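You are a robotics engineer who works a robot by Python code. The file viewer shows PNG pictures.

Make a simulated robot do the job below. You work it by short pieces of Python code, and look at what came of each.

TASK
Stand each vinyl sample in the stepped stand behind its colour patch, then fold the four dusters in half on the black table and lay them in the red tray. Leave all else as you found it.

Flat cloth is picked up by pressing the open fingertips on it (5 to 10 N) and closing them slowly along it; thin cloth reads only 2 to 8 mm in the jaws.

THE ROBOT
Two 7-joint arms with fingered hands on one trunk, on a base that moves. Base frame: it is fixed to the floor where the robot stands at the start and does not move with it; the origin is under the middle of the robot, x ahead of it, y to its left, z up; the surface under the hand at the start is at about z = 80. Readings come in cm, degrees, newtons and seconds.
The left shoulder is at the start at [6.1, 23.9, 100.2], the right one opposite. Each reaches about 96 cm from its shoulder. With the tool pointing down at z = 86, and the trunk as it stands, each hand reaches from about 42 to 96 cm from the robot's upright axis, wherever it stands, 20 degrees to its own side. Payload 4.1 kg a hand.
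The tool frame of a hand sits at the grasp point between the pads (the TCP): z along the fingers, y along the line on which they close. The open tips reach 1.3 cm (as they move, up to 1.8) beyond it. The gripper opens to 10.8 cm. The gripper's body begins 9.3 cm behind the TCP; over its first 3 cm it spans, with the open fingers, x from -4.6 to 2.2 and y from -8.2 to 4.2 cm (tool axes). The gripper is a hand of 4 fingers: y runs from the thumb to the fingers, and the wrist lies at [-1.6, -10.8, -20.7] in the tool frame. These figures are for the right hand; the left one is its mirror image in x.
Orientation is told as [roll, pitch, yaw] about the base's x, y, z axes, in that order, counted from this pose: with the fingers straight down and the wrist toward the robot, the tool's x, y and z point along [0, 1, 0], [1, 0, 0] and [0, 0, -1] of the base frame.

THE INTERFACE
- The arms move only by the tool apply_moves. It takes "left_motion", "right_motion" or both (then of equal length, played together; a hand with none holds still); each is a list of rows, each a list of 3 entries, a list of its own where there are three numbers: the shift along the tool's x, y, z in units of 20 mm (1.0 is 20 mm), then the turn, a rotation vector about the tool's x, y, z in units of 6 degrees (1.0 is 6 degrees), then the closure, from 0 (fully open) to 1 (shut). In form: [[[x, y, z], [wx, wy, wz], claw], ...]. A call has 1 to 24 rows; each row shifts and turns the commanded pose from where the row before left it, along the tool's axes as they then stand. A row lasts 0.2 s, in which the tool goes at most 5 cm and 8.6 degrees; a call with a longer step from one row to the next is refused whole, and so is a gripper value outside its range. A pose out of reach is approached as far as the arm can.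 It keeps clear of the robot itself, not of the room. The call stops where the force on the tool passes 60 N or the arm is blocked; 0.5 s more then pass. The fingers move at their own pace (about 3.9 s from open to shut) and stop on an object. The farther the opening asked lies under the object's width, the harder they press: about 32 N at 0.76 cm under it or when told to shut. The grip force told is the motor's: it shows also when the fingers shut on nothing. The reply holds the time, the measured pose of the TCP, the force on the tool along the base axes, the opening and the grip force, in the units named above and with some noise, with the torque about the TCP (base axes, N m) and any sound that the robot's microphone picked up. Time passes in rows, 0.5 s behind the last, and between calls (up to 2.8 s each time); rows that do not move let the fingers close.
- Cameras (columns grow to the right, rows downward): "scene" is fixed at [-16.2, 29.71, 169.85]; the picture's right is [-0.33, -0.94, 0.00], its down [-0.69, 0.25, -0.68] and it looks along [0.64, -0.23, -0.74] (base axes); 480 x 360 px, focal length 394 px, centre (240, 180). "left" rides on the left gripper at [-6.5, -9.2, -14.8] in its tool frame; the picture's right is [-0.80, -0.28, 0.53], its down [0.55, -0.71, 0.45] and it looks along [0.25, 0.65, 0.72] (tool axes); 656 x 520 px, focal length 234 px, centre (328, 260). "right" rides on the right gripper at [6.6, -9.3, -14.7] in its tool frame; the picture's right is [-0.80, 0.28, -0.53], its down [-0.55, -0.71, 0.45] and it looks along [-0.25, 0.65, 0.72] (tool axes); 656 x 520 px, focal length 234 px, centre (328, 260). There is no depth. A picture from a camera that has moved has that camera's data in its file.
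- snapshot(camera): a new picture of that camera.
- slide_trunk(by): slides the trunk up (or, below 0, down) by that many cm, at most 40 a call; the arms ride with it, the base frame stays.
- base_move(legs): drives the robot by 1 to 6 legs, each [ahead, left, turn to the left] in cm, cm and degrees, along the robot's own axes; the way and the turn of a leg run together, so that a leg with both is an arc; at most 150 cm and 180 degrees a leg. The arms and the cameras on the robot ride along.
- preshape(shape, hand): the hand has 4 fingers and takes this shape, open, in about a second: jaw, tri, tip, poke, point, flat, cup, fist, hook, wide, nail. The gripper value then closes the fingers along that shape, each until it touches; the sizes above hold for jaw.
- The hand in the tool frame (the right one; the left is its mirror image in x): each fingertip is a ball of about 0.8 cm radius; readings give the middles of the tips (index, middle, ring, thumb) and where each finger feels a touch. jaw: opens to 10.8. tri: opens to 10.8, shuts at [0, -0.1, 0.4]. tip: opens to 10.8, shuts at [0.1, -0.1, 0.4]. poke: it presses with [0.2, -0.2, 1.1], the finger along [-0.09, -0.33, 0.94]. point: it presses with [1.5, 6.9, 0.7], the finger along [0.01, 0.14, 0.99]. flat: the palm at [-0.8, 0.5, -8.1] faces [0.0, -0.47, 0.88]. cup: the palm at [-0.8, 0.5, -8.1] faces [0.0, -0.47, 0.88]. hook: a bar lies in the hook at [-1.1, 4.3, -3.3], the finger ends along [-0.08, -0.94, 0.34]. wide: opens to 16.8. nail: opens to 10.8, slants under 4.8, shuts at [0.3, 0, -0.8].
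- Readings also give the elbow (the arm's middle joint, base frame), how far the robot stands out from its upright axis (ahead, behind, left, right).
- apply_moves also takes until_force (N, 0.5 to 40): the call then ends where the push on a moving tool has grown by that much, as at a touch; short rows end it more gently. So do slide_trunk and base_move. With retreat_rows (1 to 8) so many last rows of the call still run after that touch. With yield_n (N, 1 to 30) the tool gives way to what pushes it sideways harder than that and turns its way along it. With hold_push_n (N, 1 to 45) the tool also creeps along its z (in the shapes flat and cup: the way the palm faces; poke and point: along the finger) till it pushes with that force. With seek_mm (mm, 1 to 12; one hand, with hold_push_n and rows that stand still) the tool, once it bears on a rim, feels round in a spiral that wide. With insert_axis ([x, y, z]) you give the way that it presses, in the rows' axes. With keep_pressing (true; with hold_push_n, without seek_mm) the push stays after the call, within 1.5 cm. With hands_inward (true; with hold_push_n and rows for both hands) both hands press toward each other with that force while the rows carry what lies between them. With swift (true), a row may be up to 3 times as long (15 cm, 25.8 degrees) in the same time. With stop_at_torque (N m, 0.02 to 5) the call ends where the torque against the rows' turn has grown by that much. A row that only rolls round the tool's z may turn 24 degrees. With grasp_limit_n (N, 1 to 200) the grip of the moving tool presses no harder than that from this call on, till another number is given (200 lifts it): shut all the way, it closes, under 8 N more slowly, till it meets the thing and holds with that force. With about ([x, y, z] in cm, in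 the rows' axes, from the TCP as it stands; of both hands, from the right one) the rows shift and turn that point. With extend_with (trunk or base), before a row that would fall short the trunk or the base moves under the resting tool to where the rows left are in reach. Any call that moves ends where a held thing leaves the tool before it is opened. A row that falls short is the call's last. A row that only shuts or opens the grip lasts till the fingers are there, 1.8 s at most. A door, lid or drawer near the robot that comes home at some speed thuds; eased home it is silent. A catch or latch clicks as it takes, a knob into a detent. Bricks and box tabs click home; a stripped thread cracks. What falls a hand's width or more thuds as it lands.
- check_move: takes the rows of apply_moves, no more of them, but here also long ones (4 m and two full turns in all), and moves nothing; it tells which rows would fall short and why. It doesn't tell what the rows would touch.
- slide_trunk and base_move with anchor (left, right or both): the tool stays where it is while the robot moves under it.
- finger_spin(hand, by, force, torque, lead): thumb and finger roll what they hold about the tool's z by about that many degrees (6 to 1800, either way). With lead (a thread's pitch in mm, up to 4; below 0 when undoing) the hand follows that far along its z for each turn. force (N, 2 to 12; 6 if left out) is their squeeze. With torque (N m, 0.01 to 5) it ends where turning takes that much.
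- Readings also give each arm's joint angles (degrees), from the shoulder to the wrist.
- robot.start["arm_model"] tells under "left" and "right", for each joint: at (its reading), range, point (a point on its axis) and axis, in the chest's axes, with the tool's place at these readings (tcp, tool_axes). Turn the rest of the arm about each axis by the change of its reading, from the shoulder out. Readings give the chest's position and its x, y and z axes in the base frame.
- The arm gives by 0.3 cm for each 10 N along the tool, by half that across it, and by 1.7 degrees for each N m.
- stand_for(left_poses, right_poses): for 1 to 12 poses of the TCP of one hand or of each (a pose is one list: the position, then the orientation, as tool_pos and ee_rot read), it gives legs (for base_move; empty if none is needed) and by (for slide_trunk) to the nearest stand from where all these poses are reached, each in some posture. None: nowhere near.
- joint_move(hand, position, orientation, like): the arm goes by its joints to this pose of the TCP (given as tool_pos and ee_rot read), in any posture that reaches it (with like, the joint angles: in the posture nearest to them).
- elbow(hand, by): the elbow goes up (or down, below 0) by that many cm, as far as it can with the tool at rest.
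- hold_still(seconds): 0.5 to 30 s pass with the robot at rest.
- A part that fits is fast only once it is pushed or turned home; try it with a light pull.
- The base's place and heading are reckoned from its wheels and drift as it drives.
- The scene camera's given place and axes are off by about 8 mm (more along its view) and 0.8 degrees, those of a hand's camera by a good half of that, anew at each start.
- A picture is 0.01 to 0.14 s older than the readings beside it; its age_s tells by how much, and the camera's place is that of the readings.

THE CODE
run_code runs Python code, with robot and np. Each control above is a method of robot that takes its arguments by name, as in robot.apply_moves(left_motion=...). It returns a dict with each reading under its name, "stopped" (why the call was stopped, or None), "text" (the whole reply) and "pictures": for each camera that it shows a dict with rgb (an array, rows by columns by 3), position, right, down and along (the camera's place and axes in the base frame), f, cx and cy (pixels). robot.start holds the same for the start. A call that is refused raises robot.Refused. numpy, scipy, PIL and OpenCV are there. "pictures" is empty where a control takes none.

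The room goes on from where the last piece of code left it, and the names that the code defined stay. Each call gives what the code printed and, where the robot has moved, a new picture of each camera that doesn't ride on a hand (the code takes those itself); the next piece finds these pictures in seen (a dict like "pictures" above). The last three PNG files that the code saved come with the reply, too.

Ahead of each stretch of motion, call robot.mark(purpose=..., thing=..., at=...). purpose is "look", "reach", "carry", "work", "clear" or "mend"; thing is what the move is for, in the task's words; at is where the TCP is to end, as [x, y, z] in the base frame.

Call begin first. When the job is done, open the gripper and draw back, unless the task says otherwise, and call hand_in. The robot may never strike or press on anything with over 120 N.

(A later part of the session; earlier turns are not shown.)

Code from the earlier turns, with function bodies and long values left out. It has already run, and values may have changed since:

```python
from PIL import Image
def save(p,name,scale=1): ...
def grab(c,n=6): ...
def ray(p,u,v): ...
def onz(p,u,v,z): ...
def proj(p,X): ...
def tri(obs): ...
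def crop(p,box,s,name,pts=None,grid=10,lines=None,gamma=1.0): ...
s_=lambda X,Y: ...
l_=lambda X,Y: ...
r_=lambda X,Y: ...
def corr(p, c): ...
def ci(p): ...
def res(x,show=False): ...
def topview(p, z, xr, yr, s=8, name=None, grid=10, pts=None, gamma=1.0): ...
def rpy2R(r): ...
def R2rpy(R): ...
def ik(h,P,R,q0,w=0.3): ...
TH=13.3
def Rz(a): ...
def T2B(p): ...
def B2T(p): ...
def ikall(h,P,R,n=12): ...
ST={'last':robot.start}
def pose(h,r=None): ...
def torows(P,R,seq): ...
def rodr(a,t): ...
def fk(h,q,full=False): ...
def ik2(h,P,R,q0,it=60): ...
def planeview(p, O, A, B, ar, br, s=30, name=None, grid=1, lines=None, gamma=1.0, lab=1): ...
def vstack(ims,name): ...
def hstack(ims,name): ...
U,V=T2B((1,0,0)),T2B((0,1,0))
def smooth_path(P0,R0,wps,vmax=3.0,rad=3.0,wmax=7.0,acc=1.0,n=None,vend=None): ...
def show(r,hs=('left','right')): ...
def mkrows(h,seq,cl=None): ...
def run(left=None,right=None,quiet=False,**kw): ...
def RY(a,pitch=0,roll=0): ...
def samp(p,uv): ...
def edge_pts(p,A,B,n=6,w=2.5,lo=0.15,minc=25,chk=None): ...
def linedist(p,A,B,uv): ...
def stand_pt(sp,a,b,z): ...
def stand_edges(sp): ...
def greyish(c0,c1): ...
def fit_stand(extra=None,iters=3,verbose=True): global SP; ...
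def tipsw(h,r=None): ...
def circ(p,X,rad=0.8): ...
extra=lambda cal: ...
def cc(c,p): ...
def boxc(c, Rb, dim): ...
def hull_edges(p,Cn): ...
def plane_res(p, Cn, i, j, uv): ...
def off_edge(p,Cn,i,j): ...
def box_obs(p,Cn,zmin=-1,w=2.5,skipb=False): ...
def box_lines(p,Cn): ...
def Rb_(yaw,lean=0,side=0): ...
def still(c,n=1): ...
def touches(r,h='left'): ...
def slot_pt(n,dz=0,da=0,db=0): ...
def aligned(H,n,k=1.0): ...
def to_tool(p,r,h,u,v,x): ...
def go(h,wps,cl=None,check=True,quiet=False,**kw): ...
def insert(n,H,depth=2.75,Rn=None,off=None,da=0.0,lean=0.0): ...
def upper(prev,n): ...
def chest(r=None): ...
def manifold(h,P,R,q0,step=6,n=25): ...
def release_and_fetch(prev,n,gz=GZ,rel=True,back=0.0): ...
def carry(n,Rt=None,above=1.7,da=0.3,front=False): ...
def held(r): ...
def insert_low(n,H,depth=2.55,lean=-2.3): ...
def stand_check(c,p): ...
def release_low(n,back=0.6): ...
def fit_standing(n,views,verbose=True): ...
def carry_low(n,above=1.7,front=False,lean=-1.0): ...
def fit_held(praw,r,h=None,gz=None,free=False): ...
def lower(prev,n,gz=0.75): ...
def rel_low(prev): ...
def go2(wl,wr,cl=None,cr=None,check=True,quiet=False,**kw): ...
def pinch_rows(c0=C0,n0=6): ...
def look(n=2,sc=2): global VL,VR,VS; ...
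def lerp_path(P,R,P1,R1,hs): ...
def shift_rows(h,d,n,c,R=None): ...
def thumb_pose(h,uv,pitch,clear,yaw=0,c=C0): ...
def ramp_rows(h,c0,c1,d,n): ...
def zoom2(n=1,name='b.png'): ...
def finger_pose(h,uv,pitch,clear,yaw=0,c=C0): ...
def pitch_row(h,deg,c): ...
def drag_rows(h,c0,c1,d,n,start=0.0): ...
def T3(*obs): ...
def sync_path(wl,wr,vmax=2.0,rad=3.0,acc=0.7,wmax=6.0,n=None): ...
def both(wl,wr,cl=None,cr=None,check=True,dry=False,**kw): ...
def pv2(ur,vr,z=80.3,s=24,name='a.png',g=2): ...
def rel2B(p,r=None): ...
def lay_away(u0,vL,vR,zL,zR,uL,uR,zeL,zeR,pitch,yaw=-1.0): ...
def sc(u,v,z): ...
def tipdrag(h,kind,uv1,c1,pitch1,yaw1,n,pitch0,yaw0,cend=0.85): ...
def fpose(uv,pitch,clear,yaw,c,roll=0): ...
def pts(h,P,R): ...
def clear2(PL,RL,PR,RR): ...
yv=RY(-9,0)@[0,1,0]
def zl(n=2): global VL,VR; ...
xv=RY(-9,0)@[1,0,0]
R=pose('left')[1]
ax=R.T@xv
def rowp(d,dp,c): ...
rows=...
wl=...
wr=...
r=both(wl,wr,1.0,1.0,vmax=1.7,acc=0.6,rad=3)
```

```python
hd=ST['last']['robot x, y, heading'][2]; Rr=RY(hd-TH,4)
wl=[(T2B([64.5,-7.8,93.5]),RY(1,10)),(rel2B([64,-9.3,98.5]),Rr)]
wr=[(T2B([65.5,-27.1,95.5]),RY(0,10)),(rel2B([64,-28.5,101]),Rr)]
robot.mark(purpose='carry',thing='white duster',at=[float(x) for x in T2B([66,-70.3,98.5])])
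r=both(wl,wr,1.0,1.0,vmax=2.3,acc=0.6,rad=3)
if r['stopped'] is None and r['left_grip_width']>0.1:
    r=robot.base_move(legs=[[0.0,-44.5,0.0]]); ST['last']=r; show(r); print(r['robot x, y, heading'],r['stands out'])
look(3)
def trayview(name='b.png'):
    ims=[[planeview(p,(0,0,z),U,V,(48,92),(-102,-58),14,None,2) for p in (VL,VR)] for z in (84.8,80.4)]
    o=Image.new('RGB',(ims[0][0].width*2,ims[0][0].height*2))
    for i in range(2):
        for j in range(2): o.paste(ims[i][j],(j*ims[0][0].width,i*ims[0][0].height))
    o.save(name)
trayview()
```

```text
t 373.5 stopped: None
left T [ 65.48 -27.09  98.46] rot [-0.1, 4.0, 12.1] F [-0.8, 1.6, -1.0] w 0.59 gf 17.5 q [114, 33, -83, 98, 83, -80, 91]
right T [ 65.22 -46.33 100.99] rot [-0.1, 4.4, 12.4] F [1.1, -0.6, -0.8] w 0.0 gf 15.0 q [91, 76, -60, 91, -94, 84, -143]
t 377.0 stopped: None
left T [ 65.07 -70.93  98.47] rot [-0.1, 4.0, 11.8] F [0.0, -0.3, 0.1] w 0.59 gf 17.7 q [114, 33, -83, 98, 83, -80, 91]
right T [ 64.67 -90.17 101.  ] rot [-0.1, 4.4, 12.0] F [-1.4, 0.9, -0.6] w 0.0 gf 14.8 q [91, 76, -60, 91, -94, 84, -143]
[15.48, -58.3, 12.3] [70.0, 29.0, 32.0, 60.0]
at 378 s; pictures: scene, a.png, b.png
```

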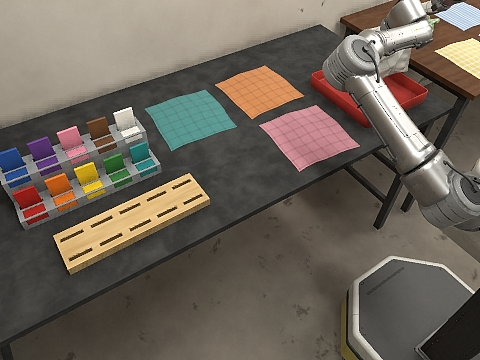

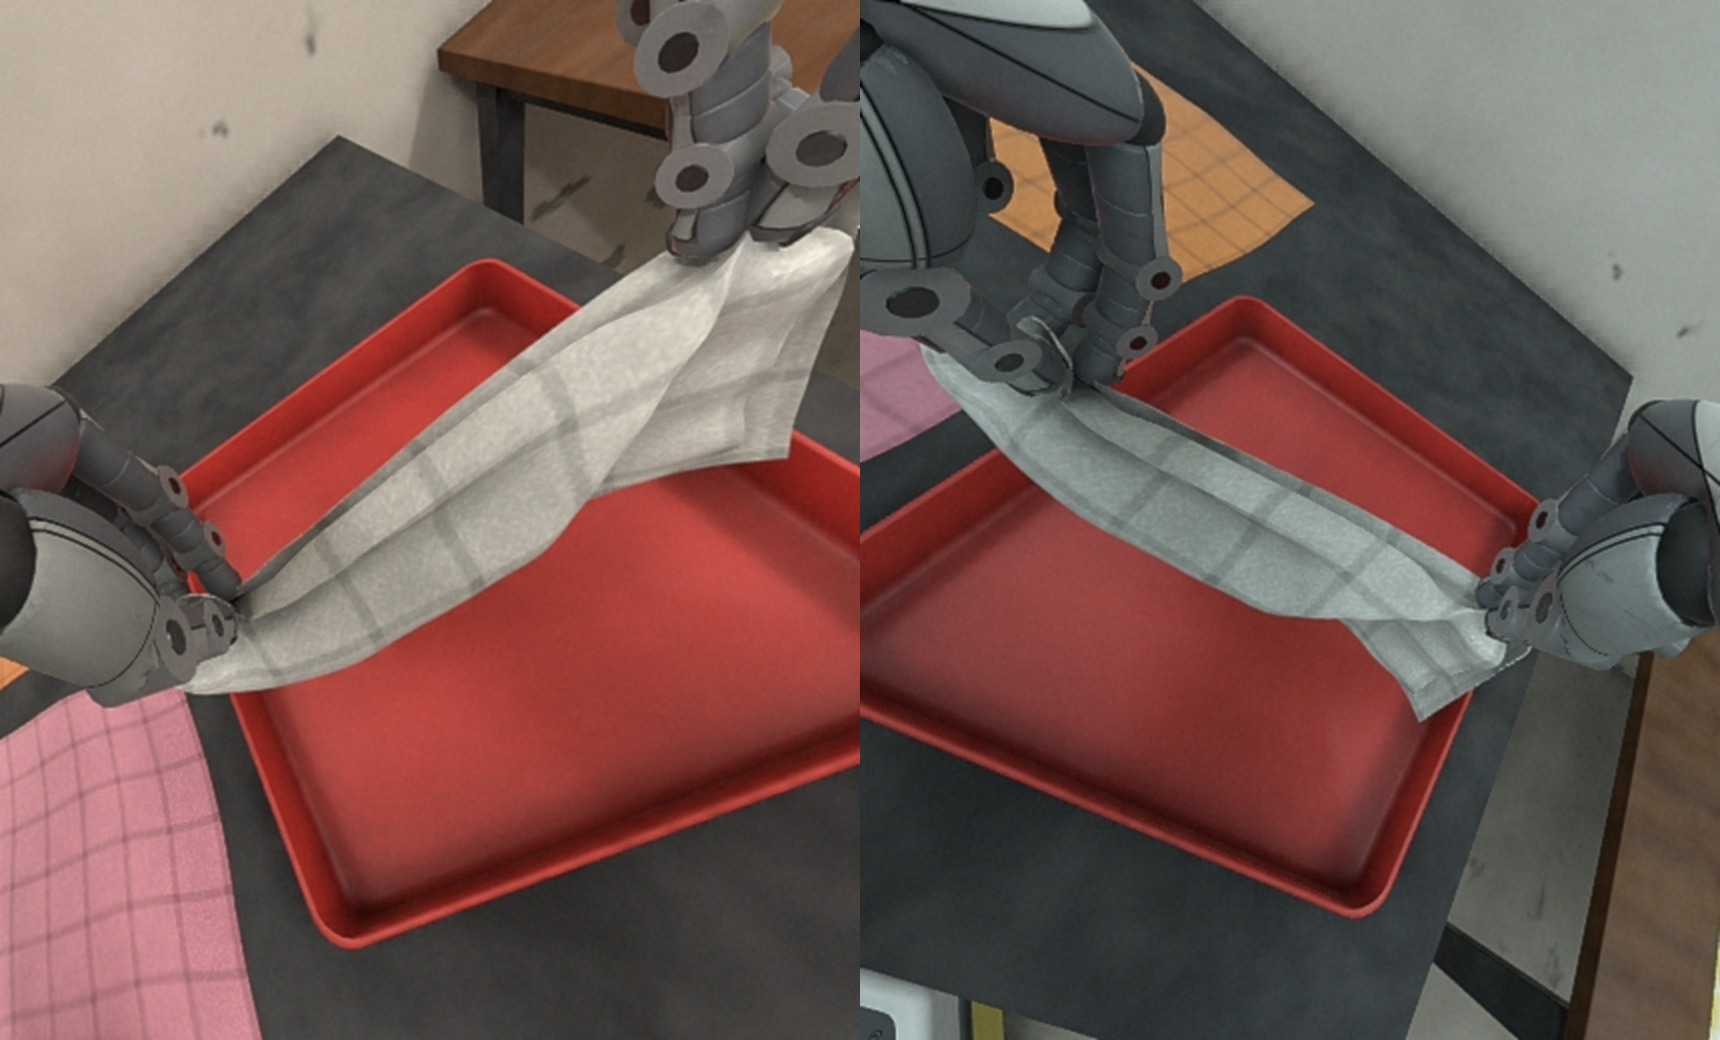

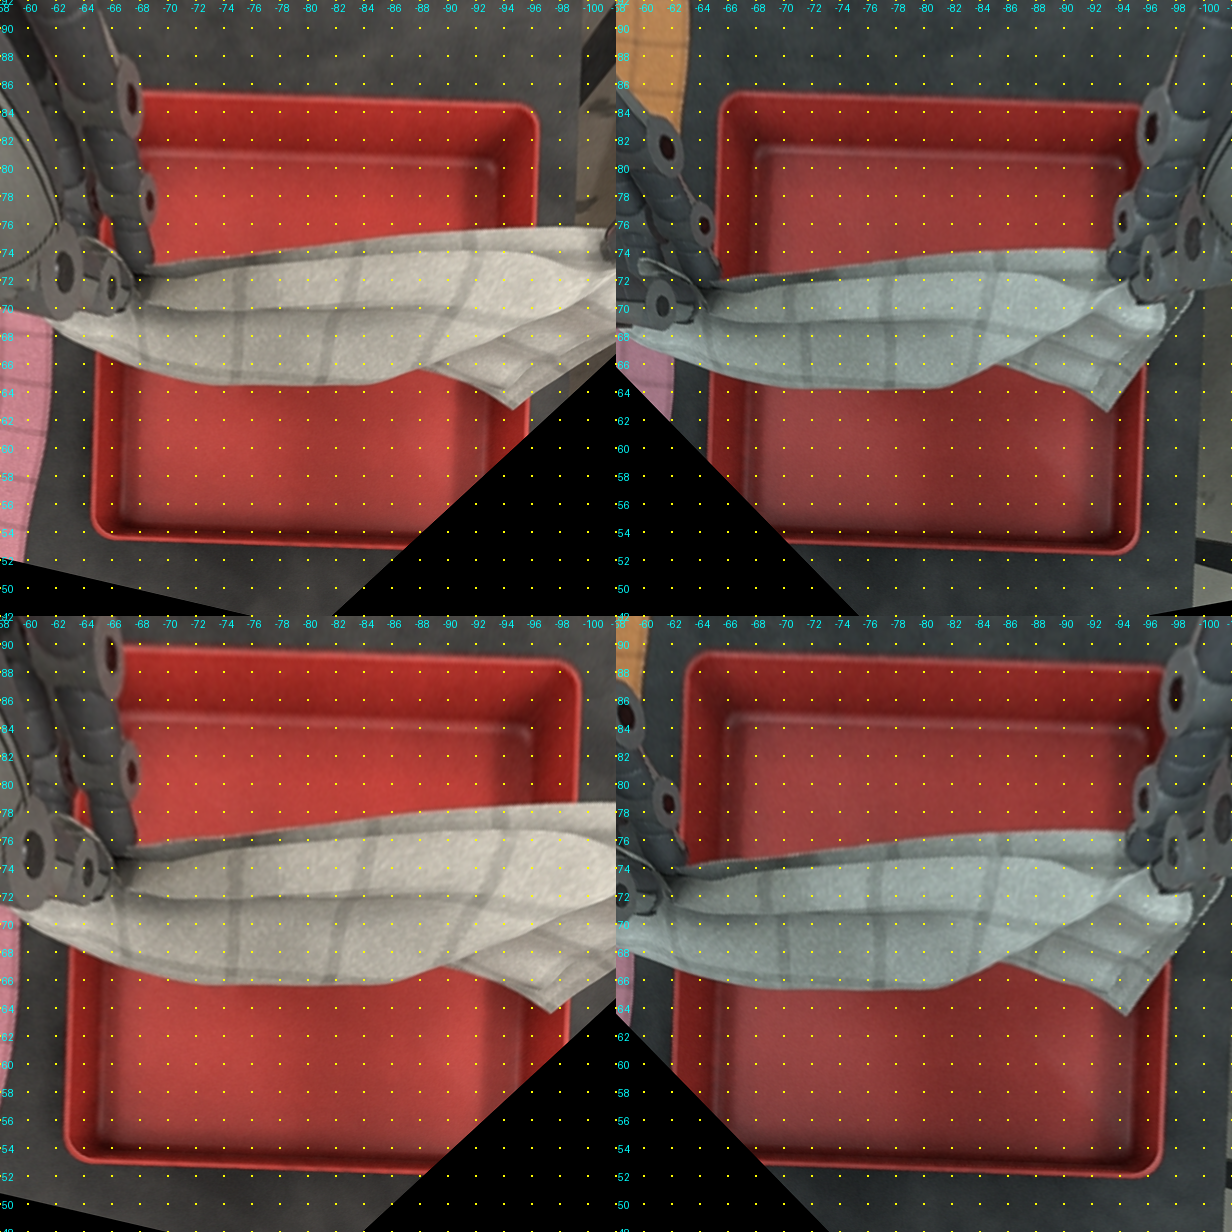

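```python
y0=-2
wl=[(T2B([60.5,-71.5,94.5]),RY(y0,14)),(T2B([58,-71.4,91.3]),RY(y0,26)),(T2B([60,-71.5,88.0]),RY(y0,34)),(T2B([67.6,-71.8,83.0]),RY(y0+4,40))]
wr=[(T2B([60.2,-90.7,97.0]),RY(y0,10)),(T2B([57.6,-90.6,94.2]),RY(y0,14)),(T2B([59.7,-90.7,90.8]),RY(y0,19)),(T2B([69.2,-91.1,83.0]),RY(y0+1,30))]
robot.mark(purpose='carry',thing='white duster',at=[float(x) for x in wl[-1][0]])
r=both(wl,wr,1.0,1.0,vmax=1.6,acc=0.6,rad=3)
look(3); pv2((52,78),(-98,-62),z=80.7,name='b.png')
```

```text
t 382.8 stopped: None
left T [ 67.71 -71.84  82.95] rot [0.0, 39.8, 15.2] F [-0.1, 0.5, -0.9] w 0.33 gf 17.5 q [99, 14, -80, 58, 103, -89, 65]
right T [ 69.21 -91.09  83.  ] rot [-0.1, 30.1, 12.3] F [1.1, -2.1, -0.7] w 0.0 gf 15.3 q [80, 59, -68, 65, -90, 88, -157]
at 383 s; pictures: scene, a.png, b.png
```

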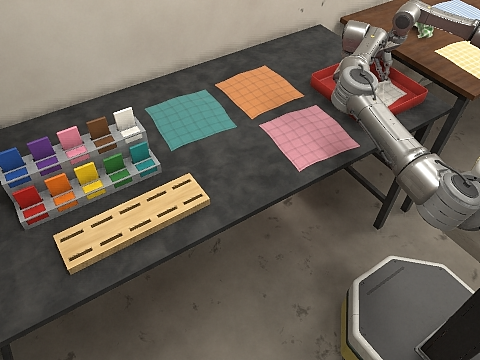

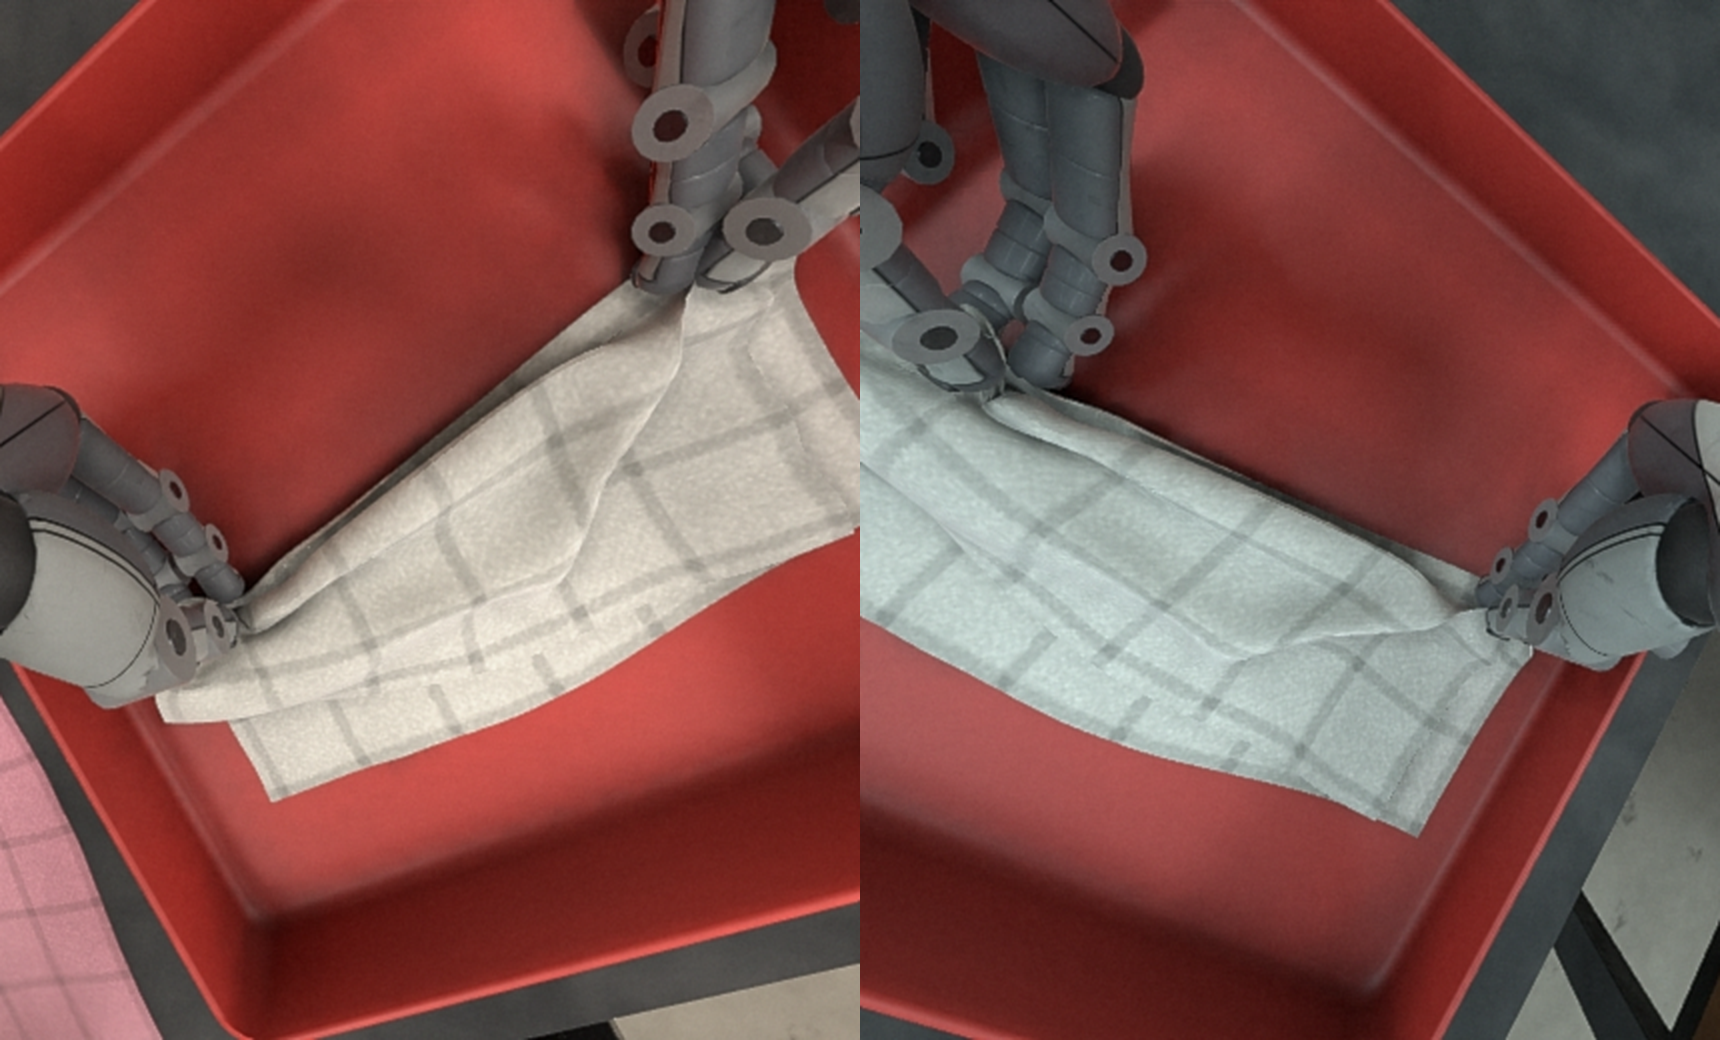

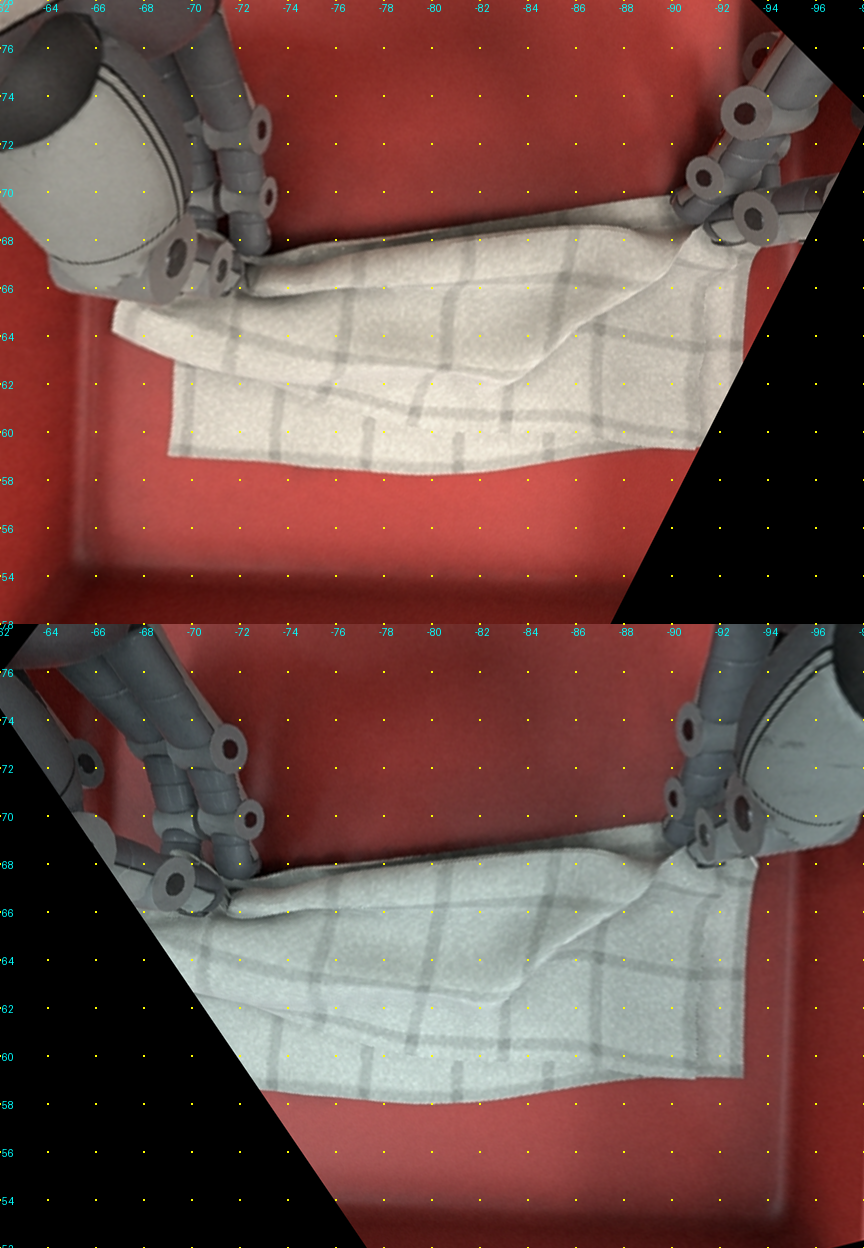

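```python
wl=[(T2B([70,-71.8,93.5]),RY(y0,14)),(T2B([79,-72.0,94.0]),RY(y0,2)),(T2B([81.0,-72.1,90.8]),RY(y0,0)),(T2B([78.7,-72.0,87.6]),RY(y0,-6)),(T2B([69.5,-71.7,82.7]),RY(y0-2,-22))]
wr=[(T2B([70,-91.0,96.0]),RY(y0,12)),(T2B([78.5,-91.3,96.5]),RY(y0,2)),(T2B([80.4,-91.4,93.5]),RY(y0,0)),(T2B([78.0,-91.3,90.0]),RY(y0,-6)),(T2B([66.8,-91.0,82.7]),RY(y0-2,-22))]
both(wl,wr,1.0,1.0,vmax=2.3,acc=0.6,rad=3,dry=True)
a,b=sync_path(wl,wr,vmax=2.3,acc=0.6,rad=3); print([round(float(np.linalg.norm(x[0]-y[0])),1) for x,y in zip(a,b)]); print(np.round([np.linalg.norm(b[i+1][0]-b[i][0]) for i in range(len(b)-1)],1))
```

```text
23 every row is in reach
left fingertips at the last pose, as now bent (base frame): [[85.4, -54.6, 82.8], [84.7, -52.7, 82.8], [80.6, -51.6, 89.2], [83.8, -54.0, 82.4]]
right fingertips at the last pose, as now bent (base frame): [[86.6, -72.0, 82.4], [87.1, -74.1, 83.0], [83.4, -76.4, 89.1], [85.9, -73.0, 82.4]]
[19.3, 19.3, 19.3, 19.3, 19.3, 19.3, 19.3, 19.4, 19.4, 19.4, 19.5, 19.5, 19.5, 19.5, 19.4, 19.4, 19.4, 19.4, 19.4, 19.4, 19.5, 19.5, 19.5]
[1.  1.5 2.1 2.2 2.2 2.2 2.  2.  2.1 2.1 2.  2.1 2.2 2.2 2.2 2.2 2.2 2.1
 1.6 1.2 0.7 0.3]
at 383 s; pictures: scene
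```

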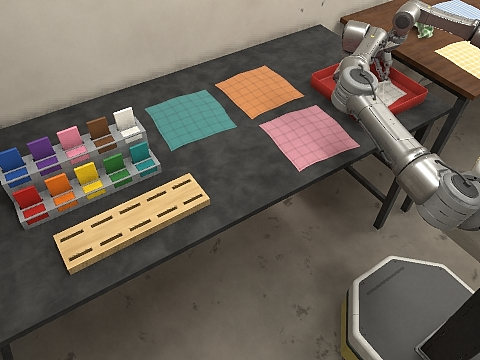

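```python
robot.mark(purpose='mend',thing='white duster',at=[float(x) for x in T2B([70.3,-71.7,82.7])])
r=both(wl[:2]+[(T2B([81.0,-72.1,91.8]),RY(y0,0))],wr[:2]+[(T2B([80.4,-91.4,94.5]),RY(y0,0))],1.0,1.0,vmax=2.3,acc=0.7,rad=4)
if r['stopped'] is None:
    r=both([(T2B([79.6,-72.0,88.3]),RY(y0,-5)),(T2B([70.3,-71.7,82.7]),RY(y0-3,-22))],[(T2B([79.0,-91.3,90.8]),RY(y0,-5)),(T2B([67.8,-91.0,82.7]),RY(y0-3,-22))],1.0,1.0,vmax=1.5,acc=0.6,rad=3)
look(3); pv2((62,88),(-98,-62),z=80.7,name='b.png')
```

```text
t 386.1 stopped: None
left T [ 81.02 -72.1   91.8 ] rot [-0.1, 0.3, 11.3] F [-1.1, -0.2, -0.3] w 0.33 gf 18.8 q [106, 18, -88, 63, 76, -68, 72]
right T [ 80.41 -91.45  94.48] rot [0.1, 0.0, 11.4] F [-1.5, 0.7, -0.6] w 0.0 gf 15.4 q [87, 60, -63, 63, -102, 70, -156]
t 390.6 stopped: None
left T [ 70.23 -71.62  82.63] rot [0.3, -22.0, 8.2] F [-0.7, 0.1, -1.2] w 0.33 gf 18.2 q [100, 27, -101, 106, 33, -76, 115]
right T [ 67.81 -90.97  82.68] rot [0.0, -21.9, 8.4] F [-1.8, 1.1, -3.0] w 0.0 gf 15.0 q [69, 79, -64, 116, -141, 60, -106]
at 391 s; pictures: scene, a.png, b.png
```

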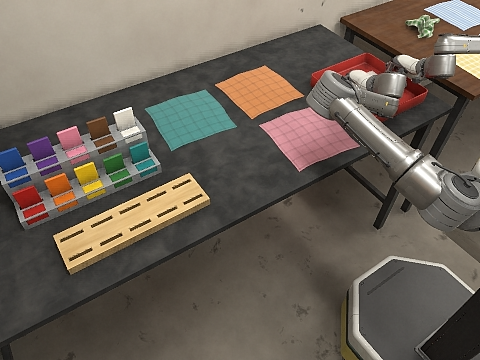

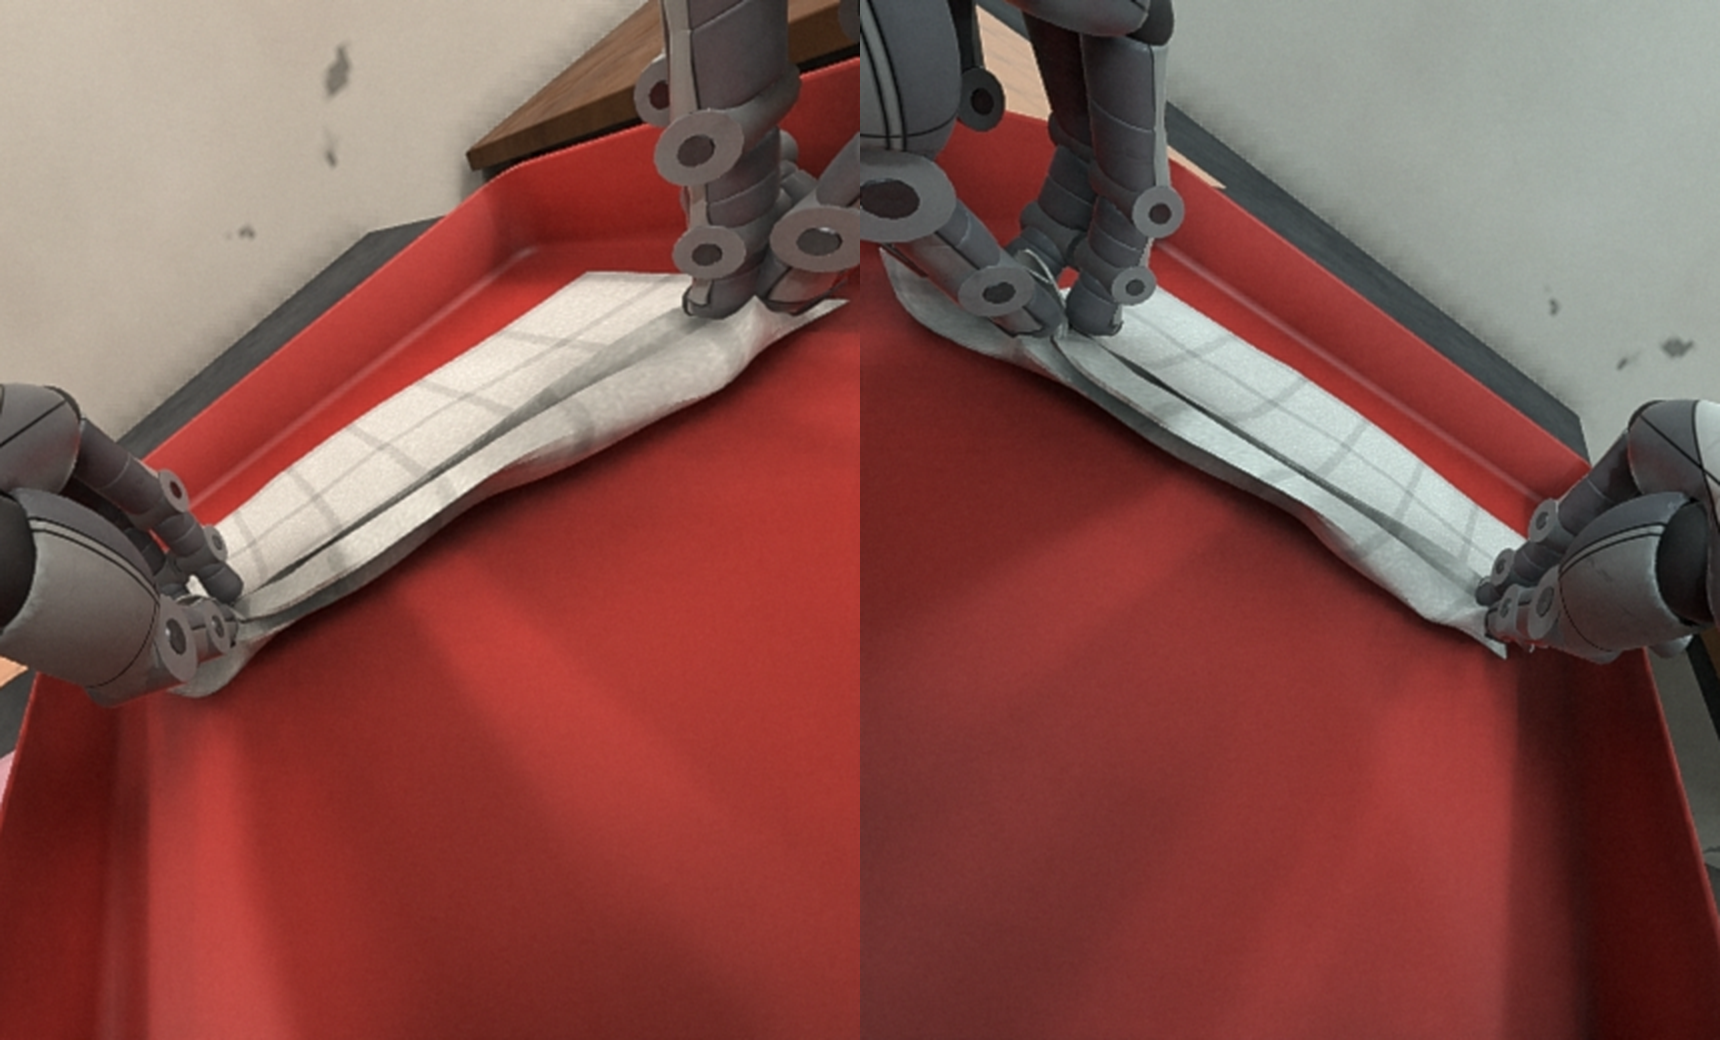

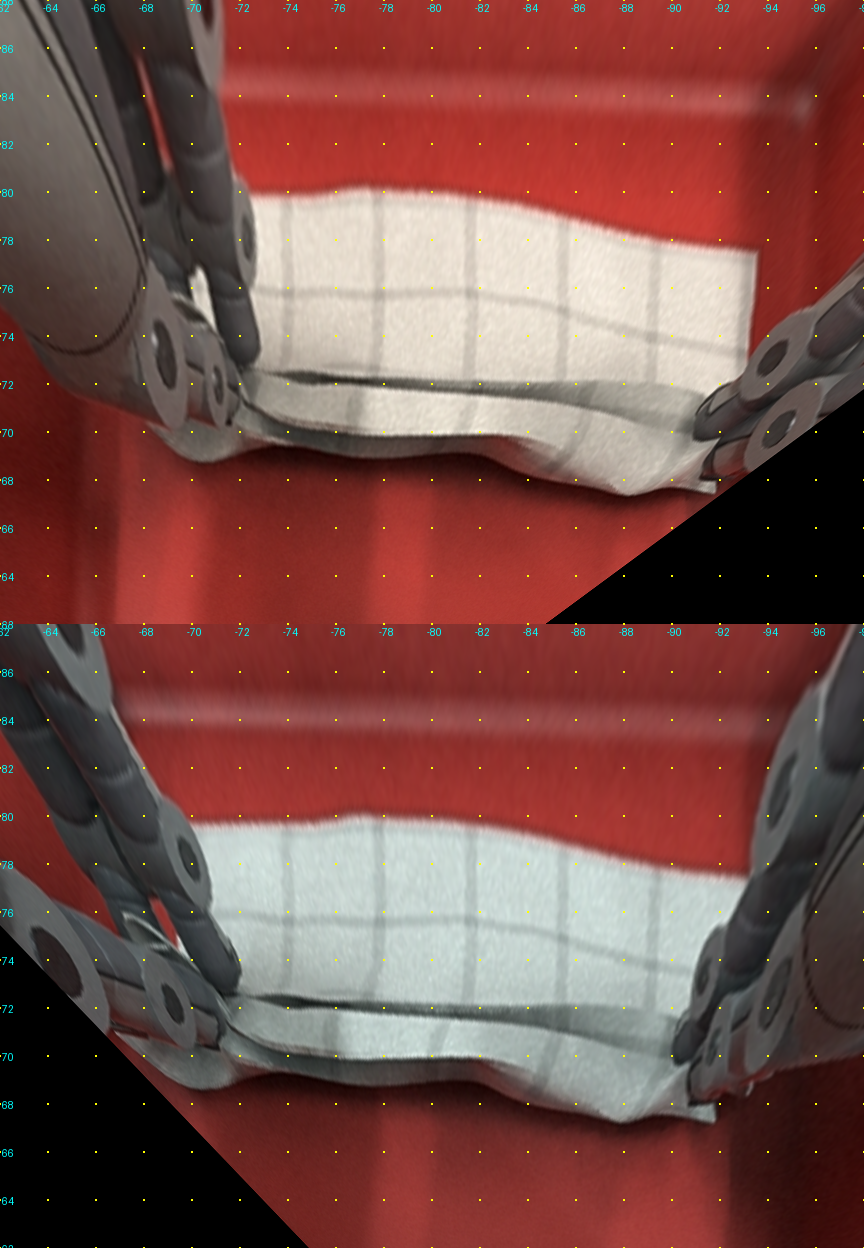

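```python
wl=[(T2B([70,-71.5,93.5]),RY(y0,-6)),(T2B([60.5,-71.3,94.5]),RY(y0,0)),(T2B([57.5,-71.2,91.8]),RY(y0,0))]
wr=[(T2B([69,-91.2,96.0]),RY(y0,-6)),(T2B([60,-91.1,96.7]),RY(y0,0)),(T2B([57.0,-91.0,94.2]),RY(y0,0))]
robot.mark(purpose='mend',thing='white duster',at=[float(x) for x in wl[-1][0]])
r=both(wl,wr,1.0,1.0,vmax=2.3,acc=0.7,rad=4)
look(3)
```

```text
t 394.2 stopped: None
left T [ 57.52 -71.23  91.85] rot [-0.3, -0.3, 11.3] F [-0.6, 0.1, 0.4] w 0.33 gf 17.4 q [112, 33, -87, 118, 72, -82, 111]
right T [ 56.93 -91.    94.15] rot [0.2, -0.1, 11.2] F [-1.3, 1.7, -2.0] w 0.0 gf 15.5 q [84, 88, -62, 114, -98, 74, -130]
at 395 s; pictures: scene, a.png
```

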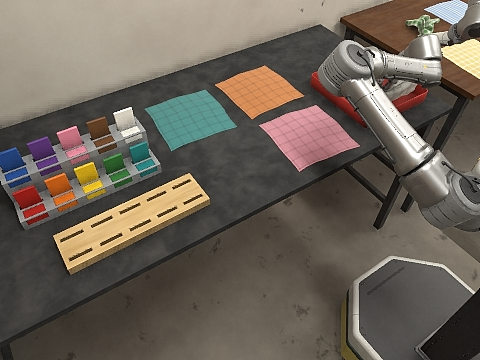

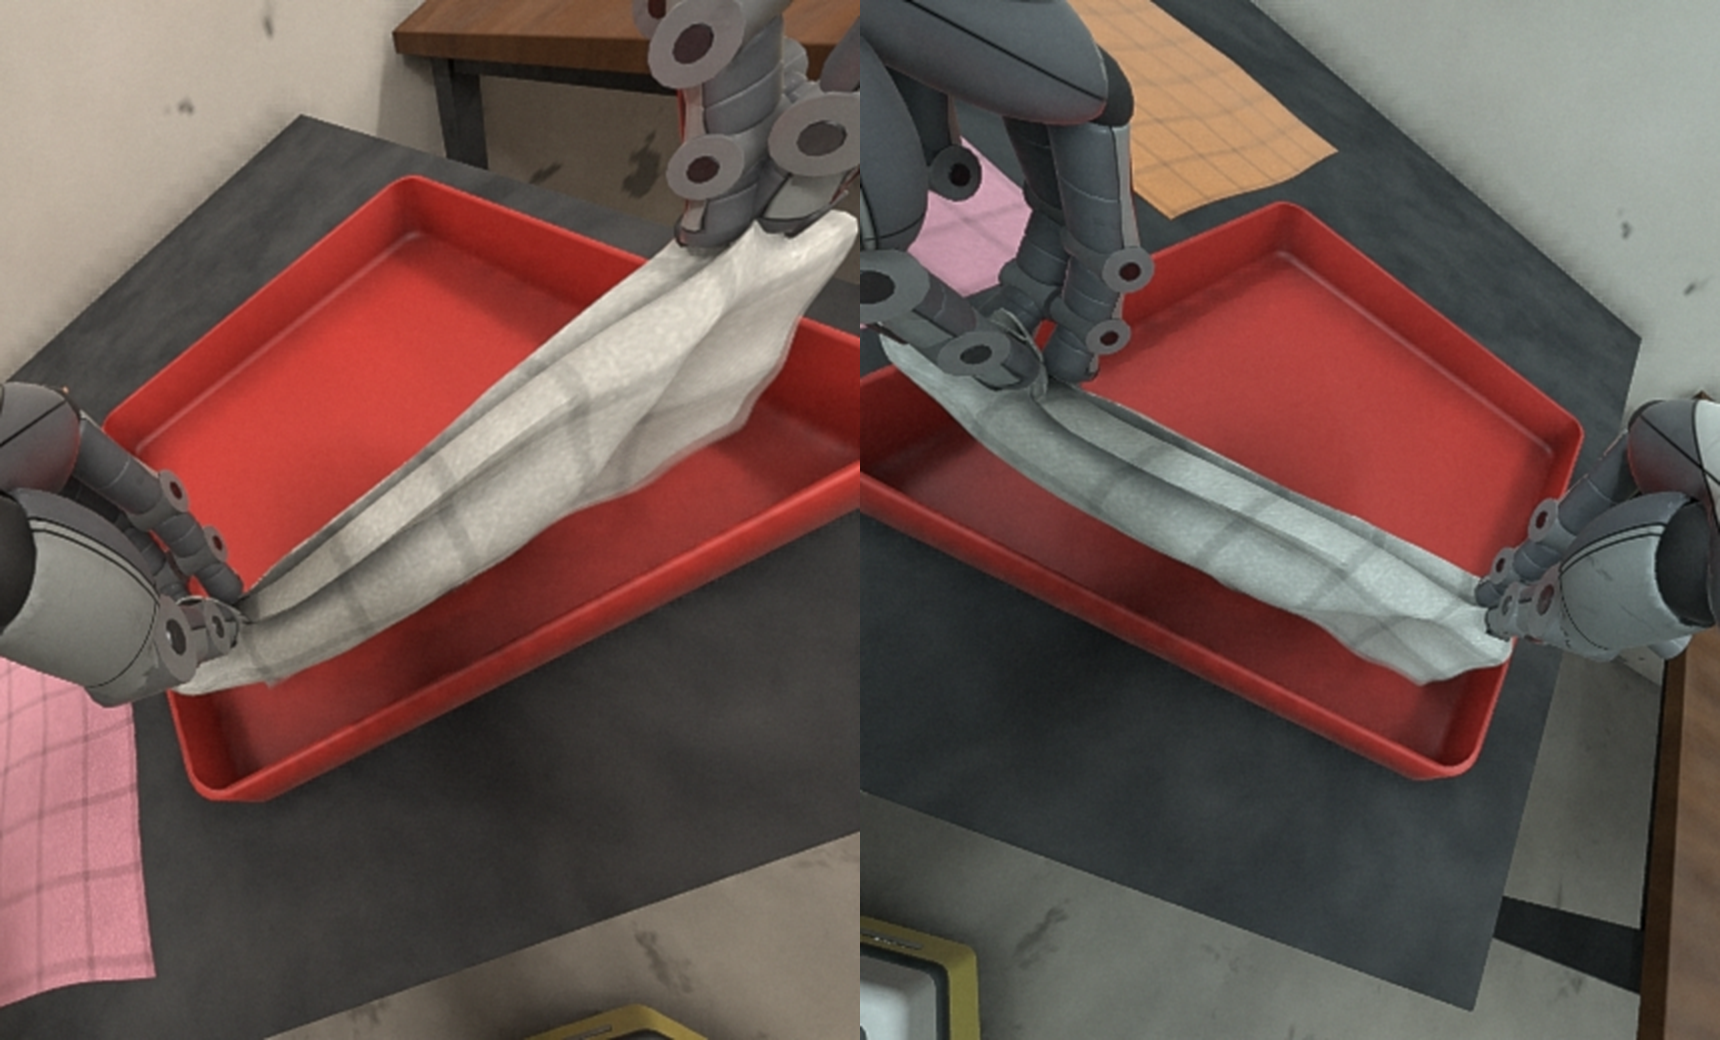

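```python
wl=[(T2B([58.6,-71.3,89.4]),RY(y0,0)),(T2B([63.6,-71.5,85.0]),RY(y0+1,4)),(T2B([66.3,-71.7,82.8]),RY(y0+3,19))]
wr=[(T2B([58.3,-91.1,91.6]),RY(y0,0)),(T2B([64.6,-91.2,85.6]),RY(y0,5)),(T2B([68.8,-91.3,82.7]),RY(y0+1,22))]
robot.mark(purpose='carry',thing='white duster',at=[float(x) for x in wl[-1][0]])
r=both(wl,wr,1.0,1.0,vmax=1.3,acc=0.6,rad=2.5)
look(3); pv2((52,78),(-98,-62),z=80.7,name='b.png')
```

```text
t 398.6 stopped: None
left T [ 66.29 -71.65  82.69] rot [0.1, 19.1, 14.1] F [1.3, -2.4, -1.9] w 0.3 gf 17.7 q [102, 24, -88, 88, 86, -76, 87]
right T [ 68.83 -91.34  82.74] rot [-0.4, 21.7, 12.2] F [1.7, 1.5, 0.6] w 0.0 gf 14.6 q [80, 64, -69, 75, -93, 79, -152]
at 399 s; pictures: scene, a.png, b.png
```

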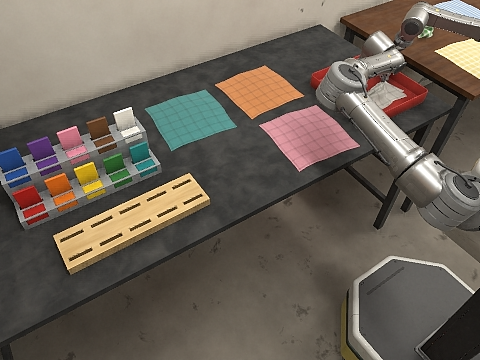

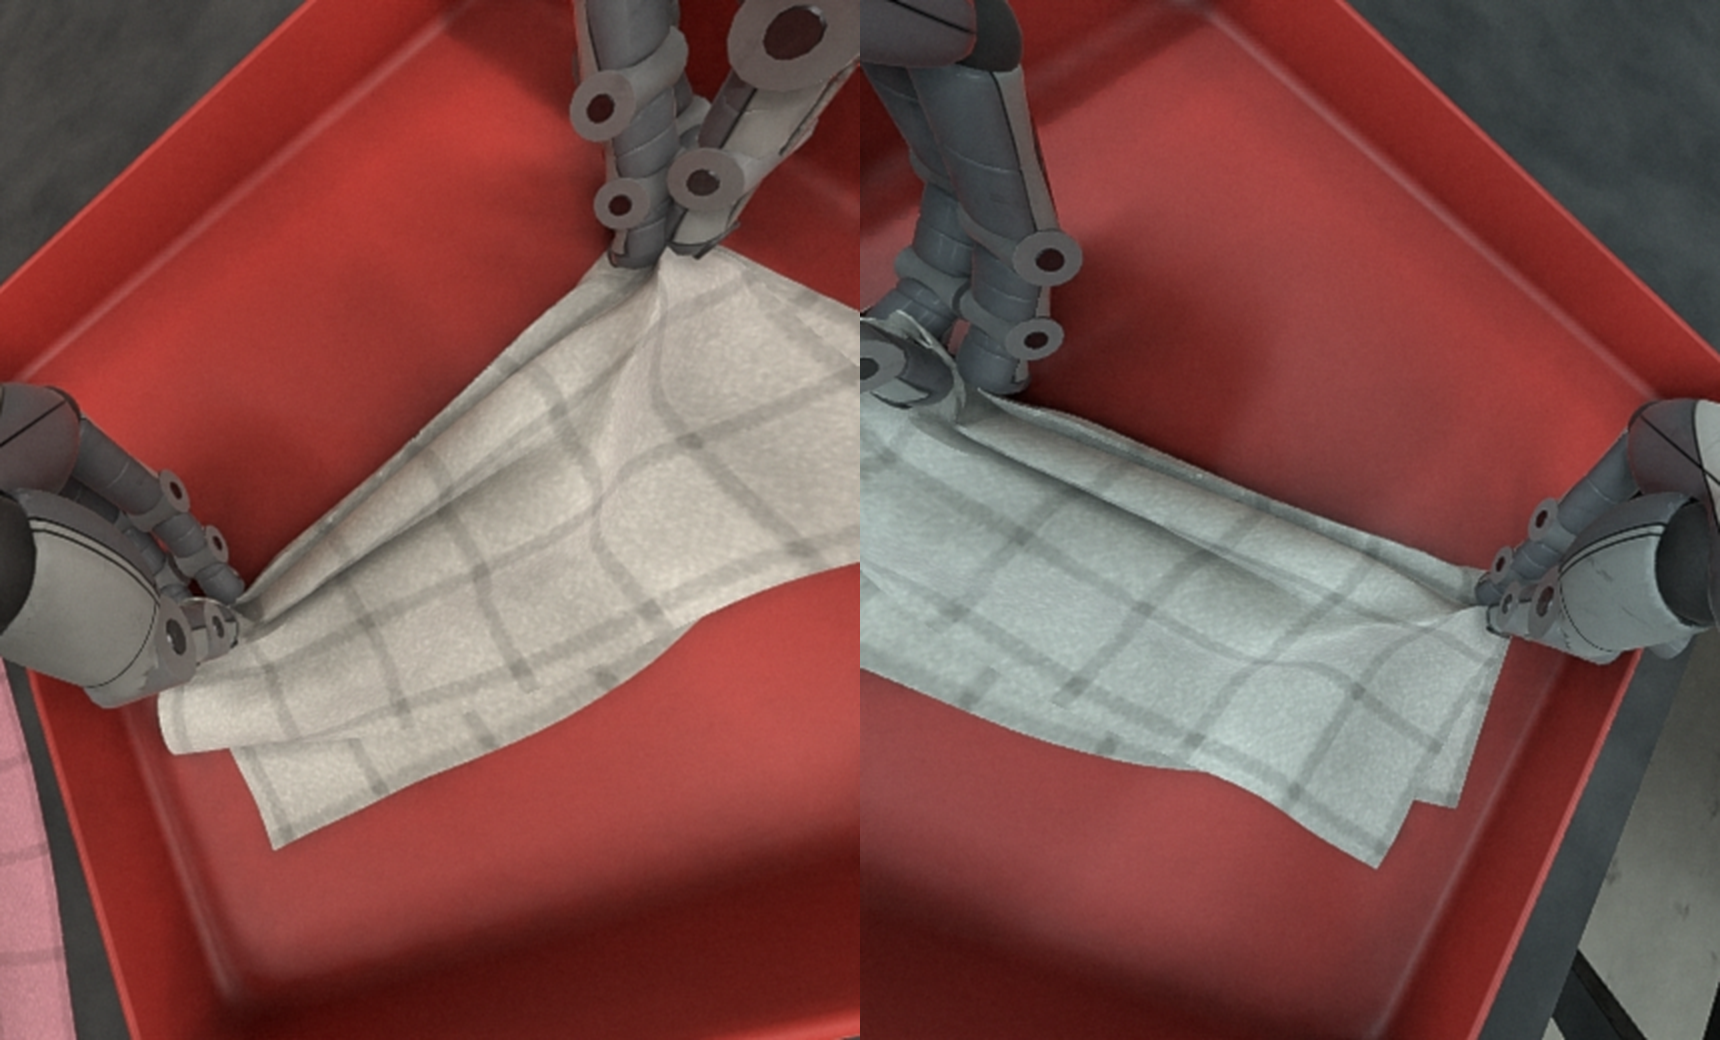

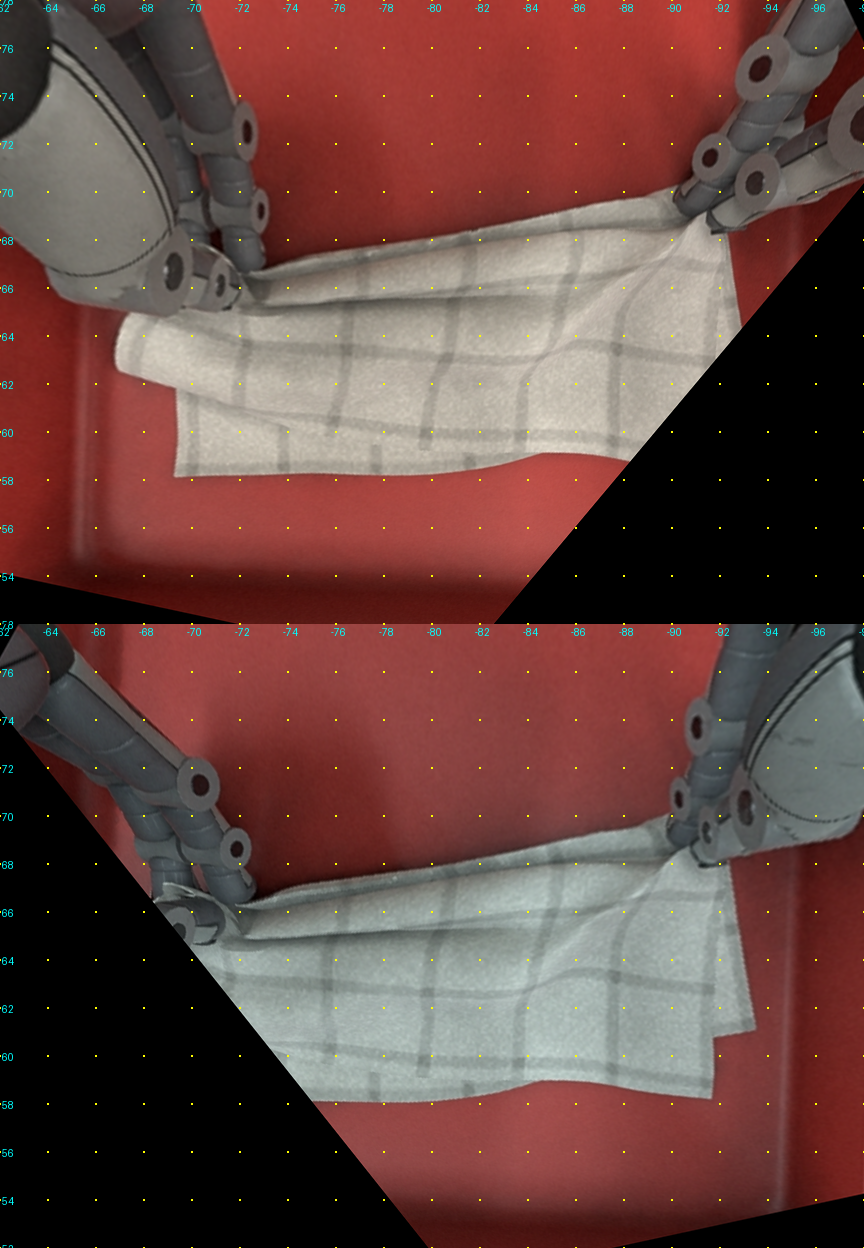

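```python
wl=[(T2B([66.3,-71.9,86.6]),RY(y0+2,12)),(T2B([68.0,-72.0,84.6]),RY(y0+2,14)),(T2B([70.2,-72.2,82.7]),RY(y0+2,17))]
wr=[(T2B([69.6,-91.3,82.9]),RY(y0+1,24)),(T2B([70.8,-91.5,82.9]),RY(y0+1,28)),(T2B([72.2,-91.7,82.9]),RY(y0+1,32))]
both(wl,wr,1.0,1.0,vmax=1.2,acc=0.6,rad=1.0,dry=True)
robot.mark(purpose='mend',thing='white duster',at=[float(x) for x in wl[-1][0]])
r=both(wl,wr,1.0,1.0,vmax=1.2,acc=0.6,rad=1.0)
look(3); pv2((52,78),(-98,-62),z=80.7,name='b.png')
```

```text
10 every row is in reach
left fingertips at the last pose, as now bent (base frame): [[85.9, -54.9, 82.1], [85.2, -53.0, 82.3], [85.9, -51.1, 89.6], [84.4, -54.5, 82.7]]
right fingertips at the last pose, as now bent (base frame): [[91.4, -71.5, 82.0], [92.3, -73.5, 82.3], [95.3, -74.6, 89.1], [91.2, -72.5, 82.7]]
t 401.1 stopped: None
left T [ 70.15 -72.17  82.79] rot [0.0, 17.0, 13.7] F [-0.7, 0.0, 1.2] w 0.3 gf 18.3 q [102, 22, -88, 80, 85, -74, 82]
right T [ 72.21 -91.74  82.83] rot [0.1, 31.9, 12.2] F [2.9, -0.3, 0.3] w 0.0 gf 7.1 q [82, 54, -71, 53, -88, 88, -164]
  | right_touch: [-, -, [-3.95, 1.88, -3.86], -]
at 401 s; pictures: scene, a.png, b.png
```

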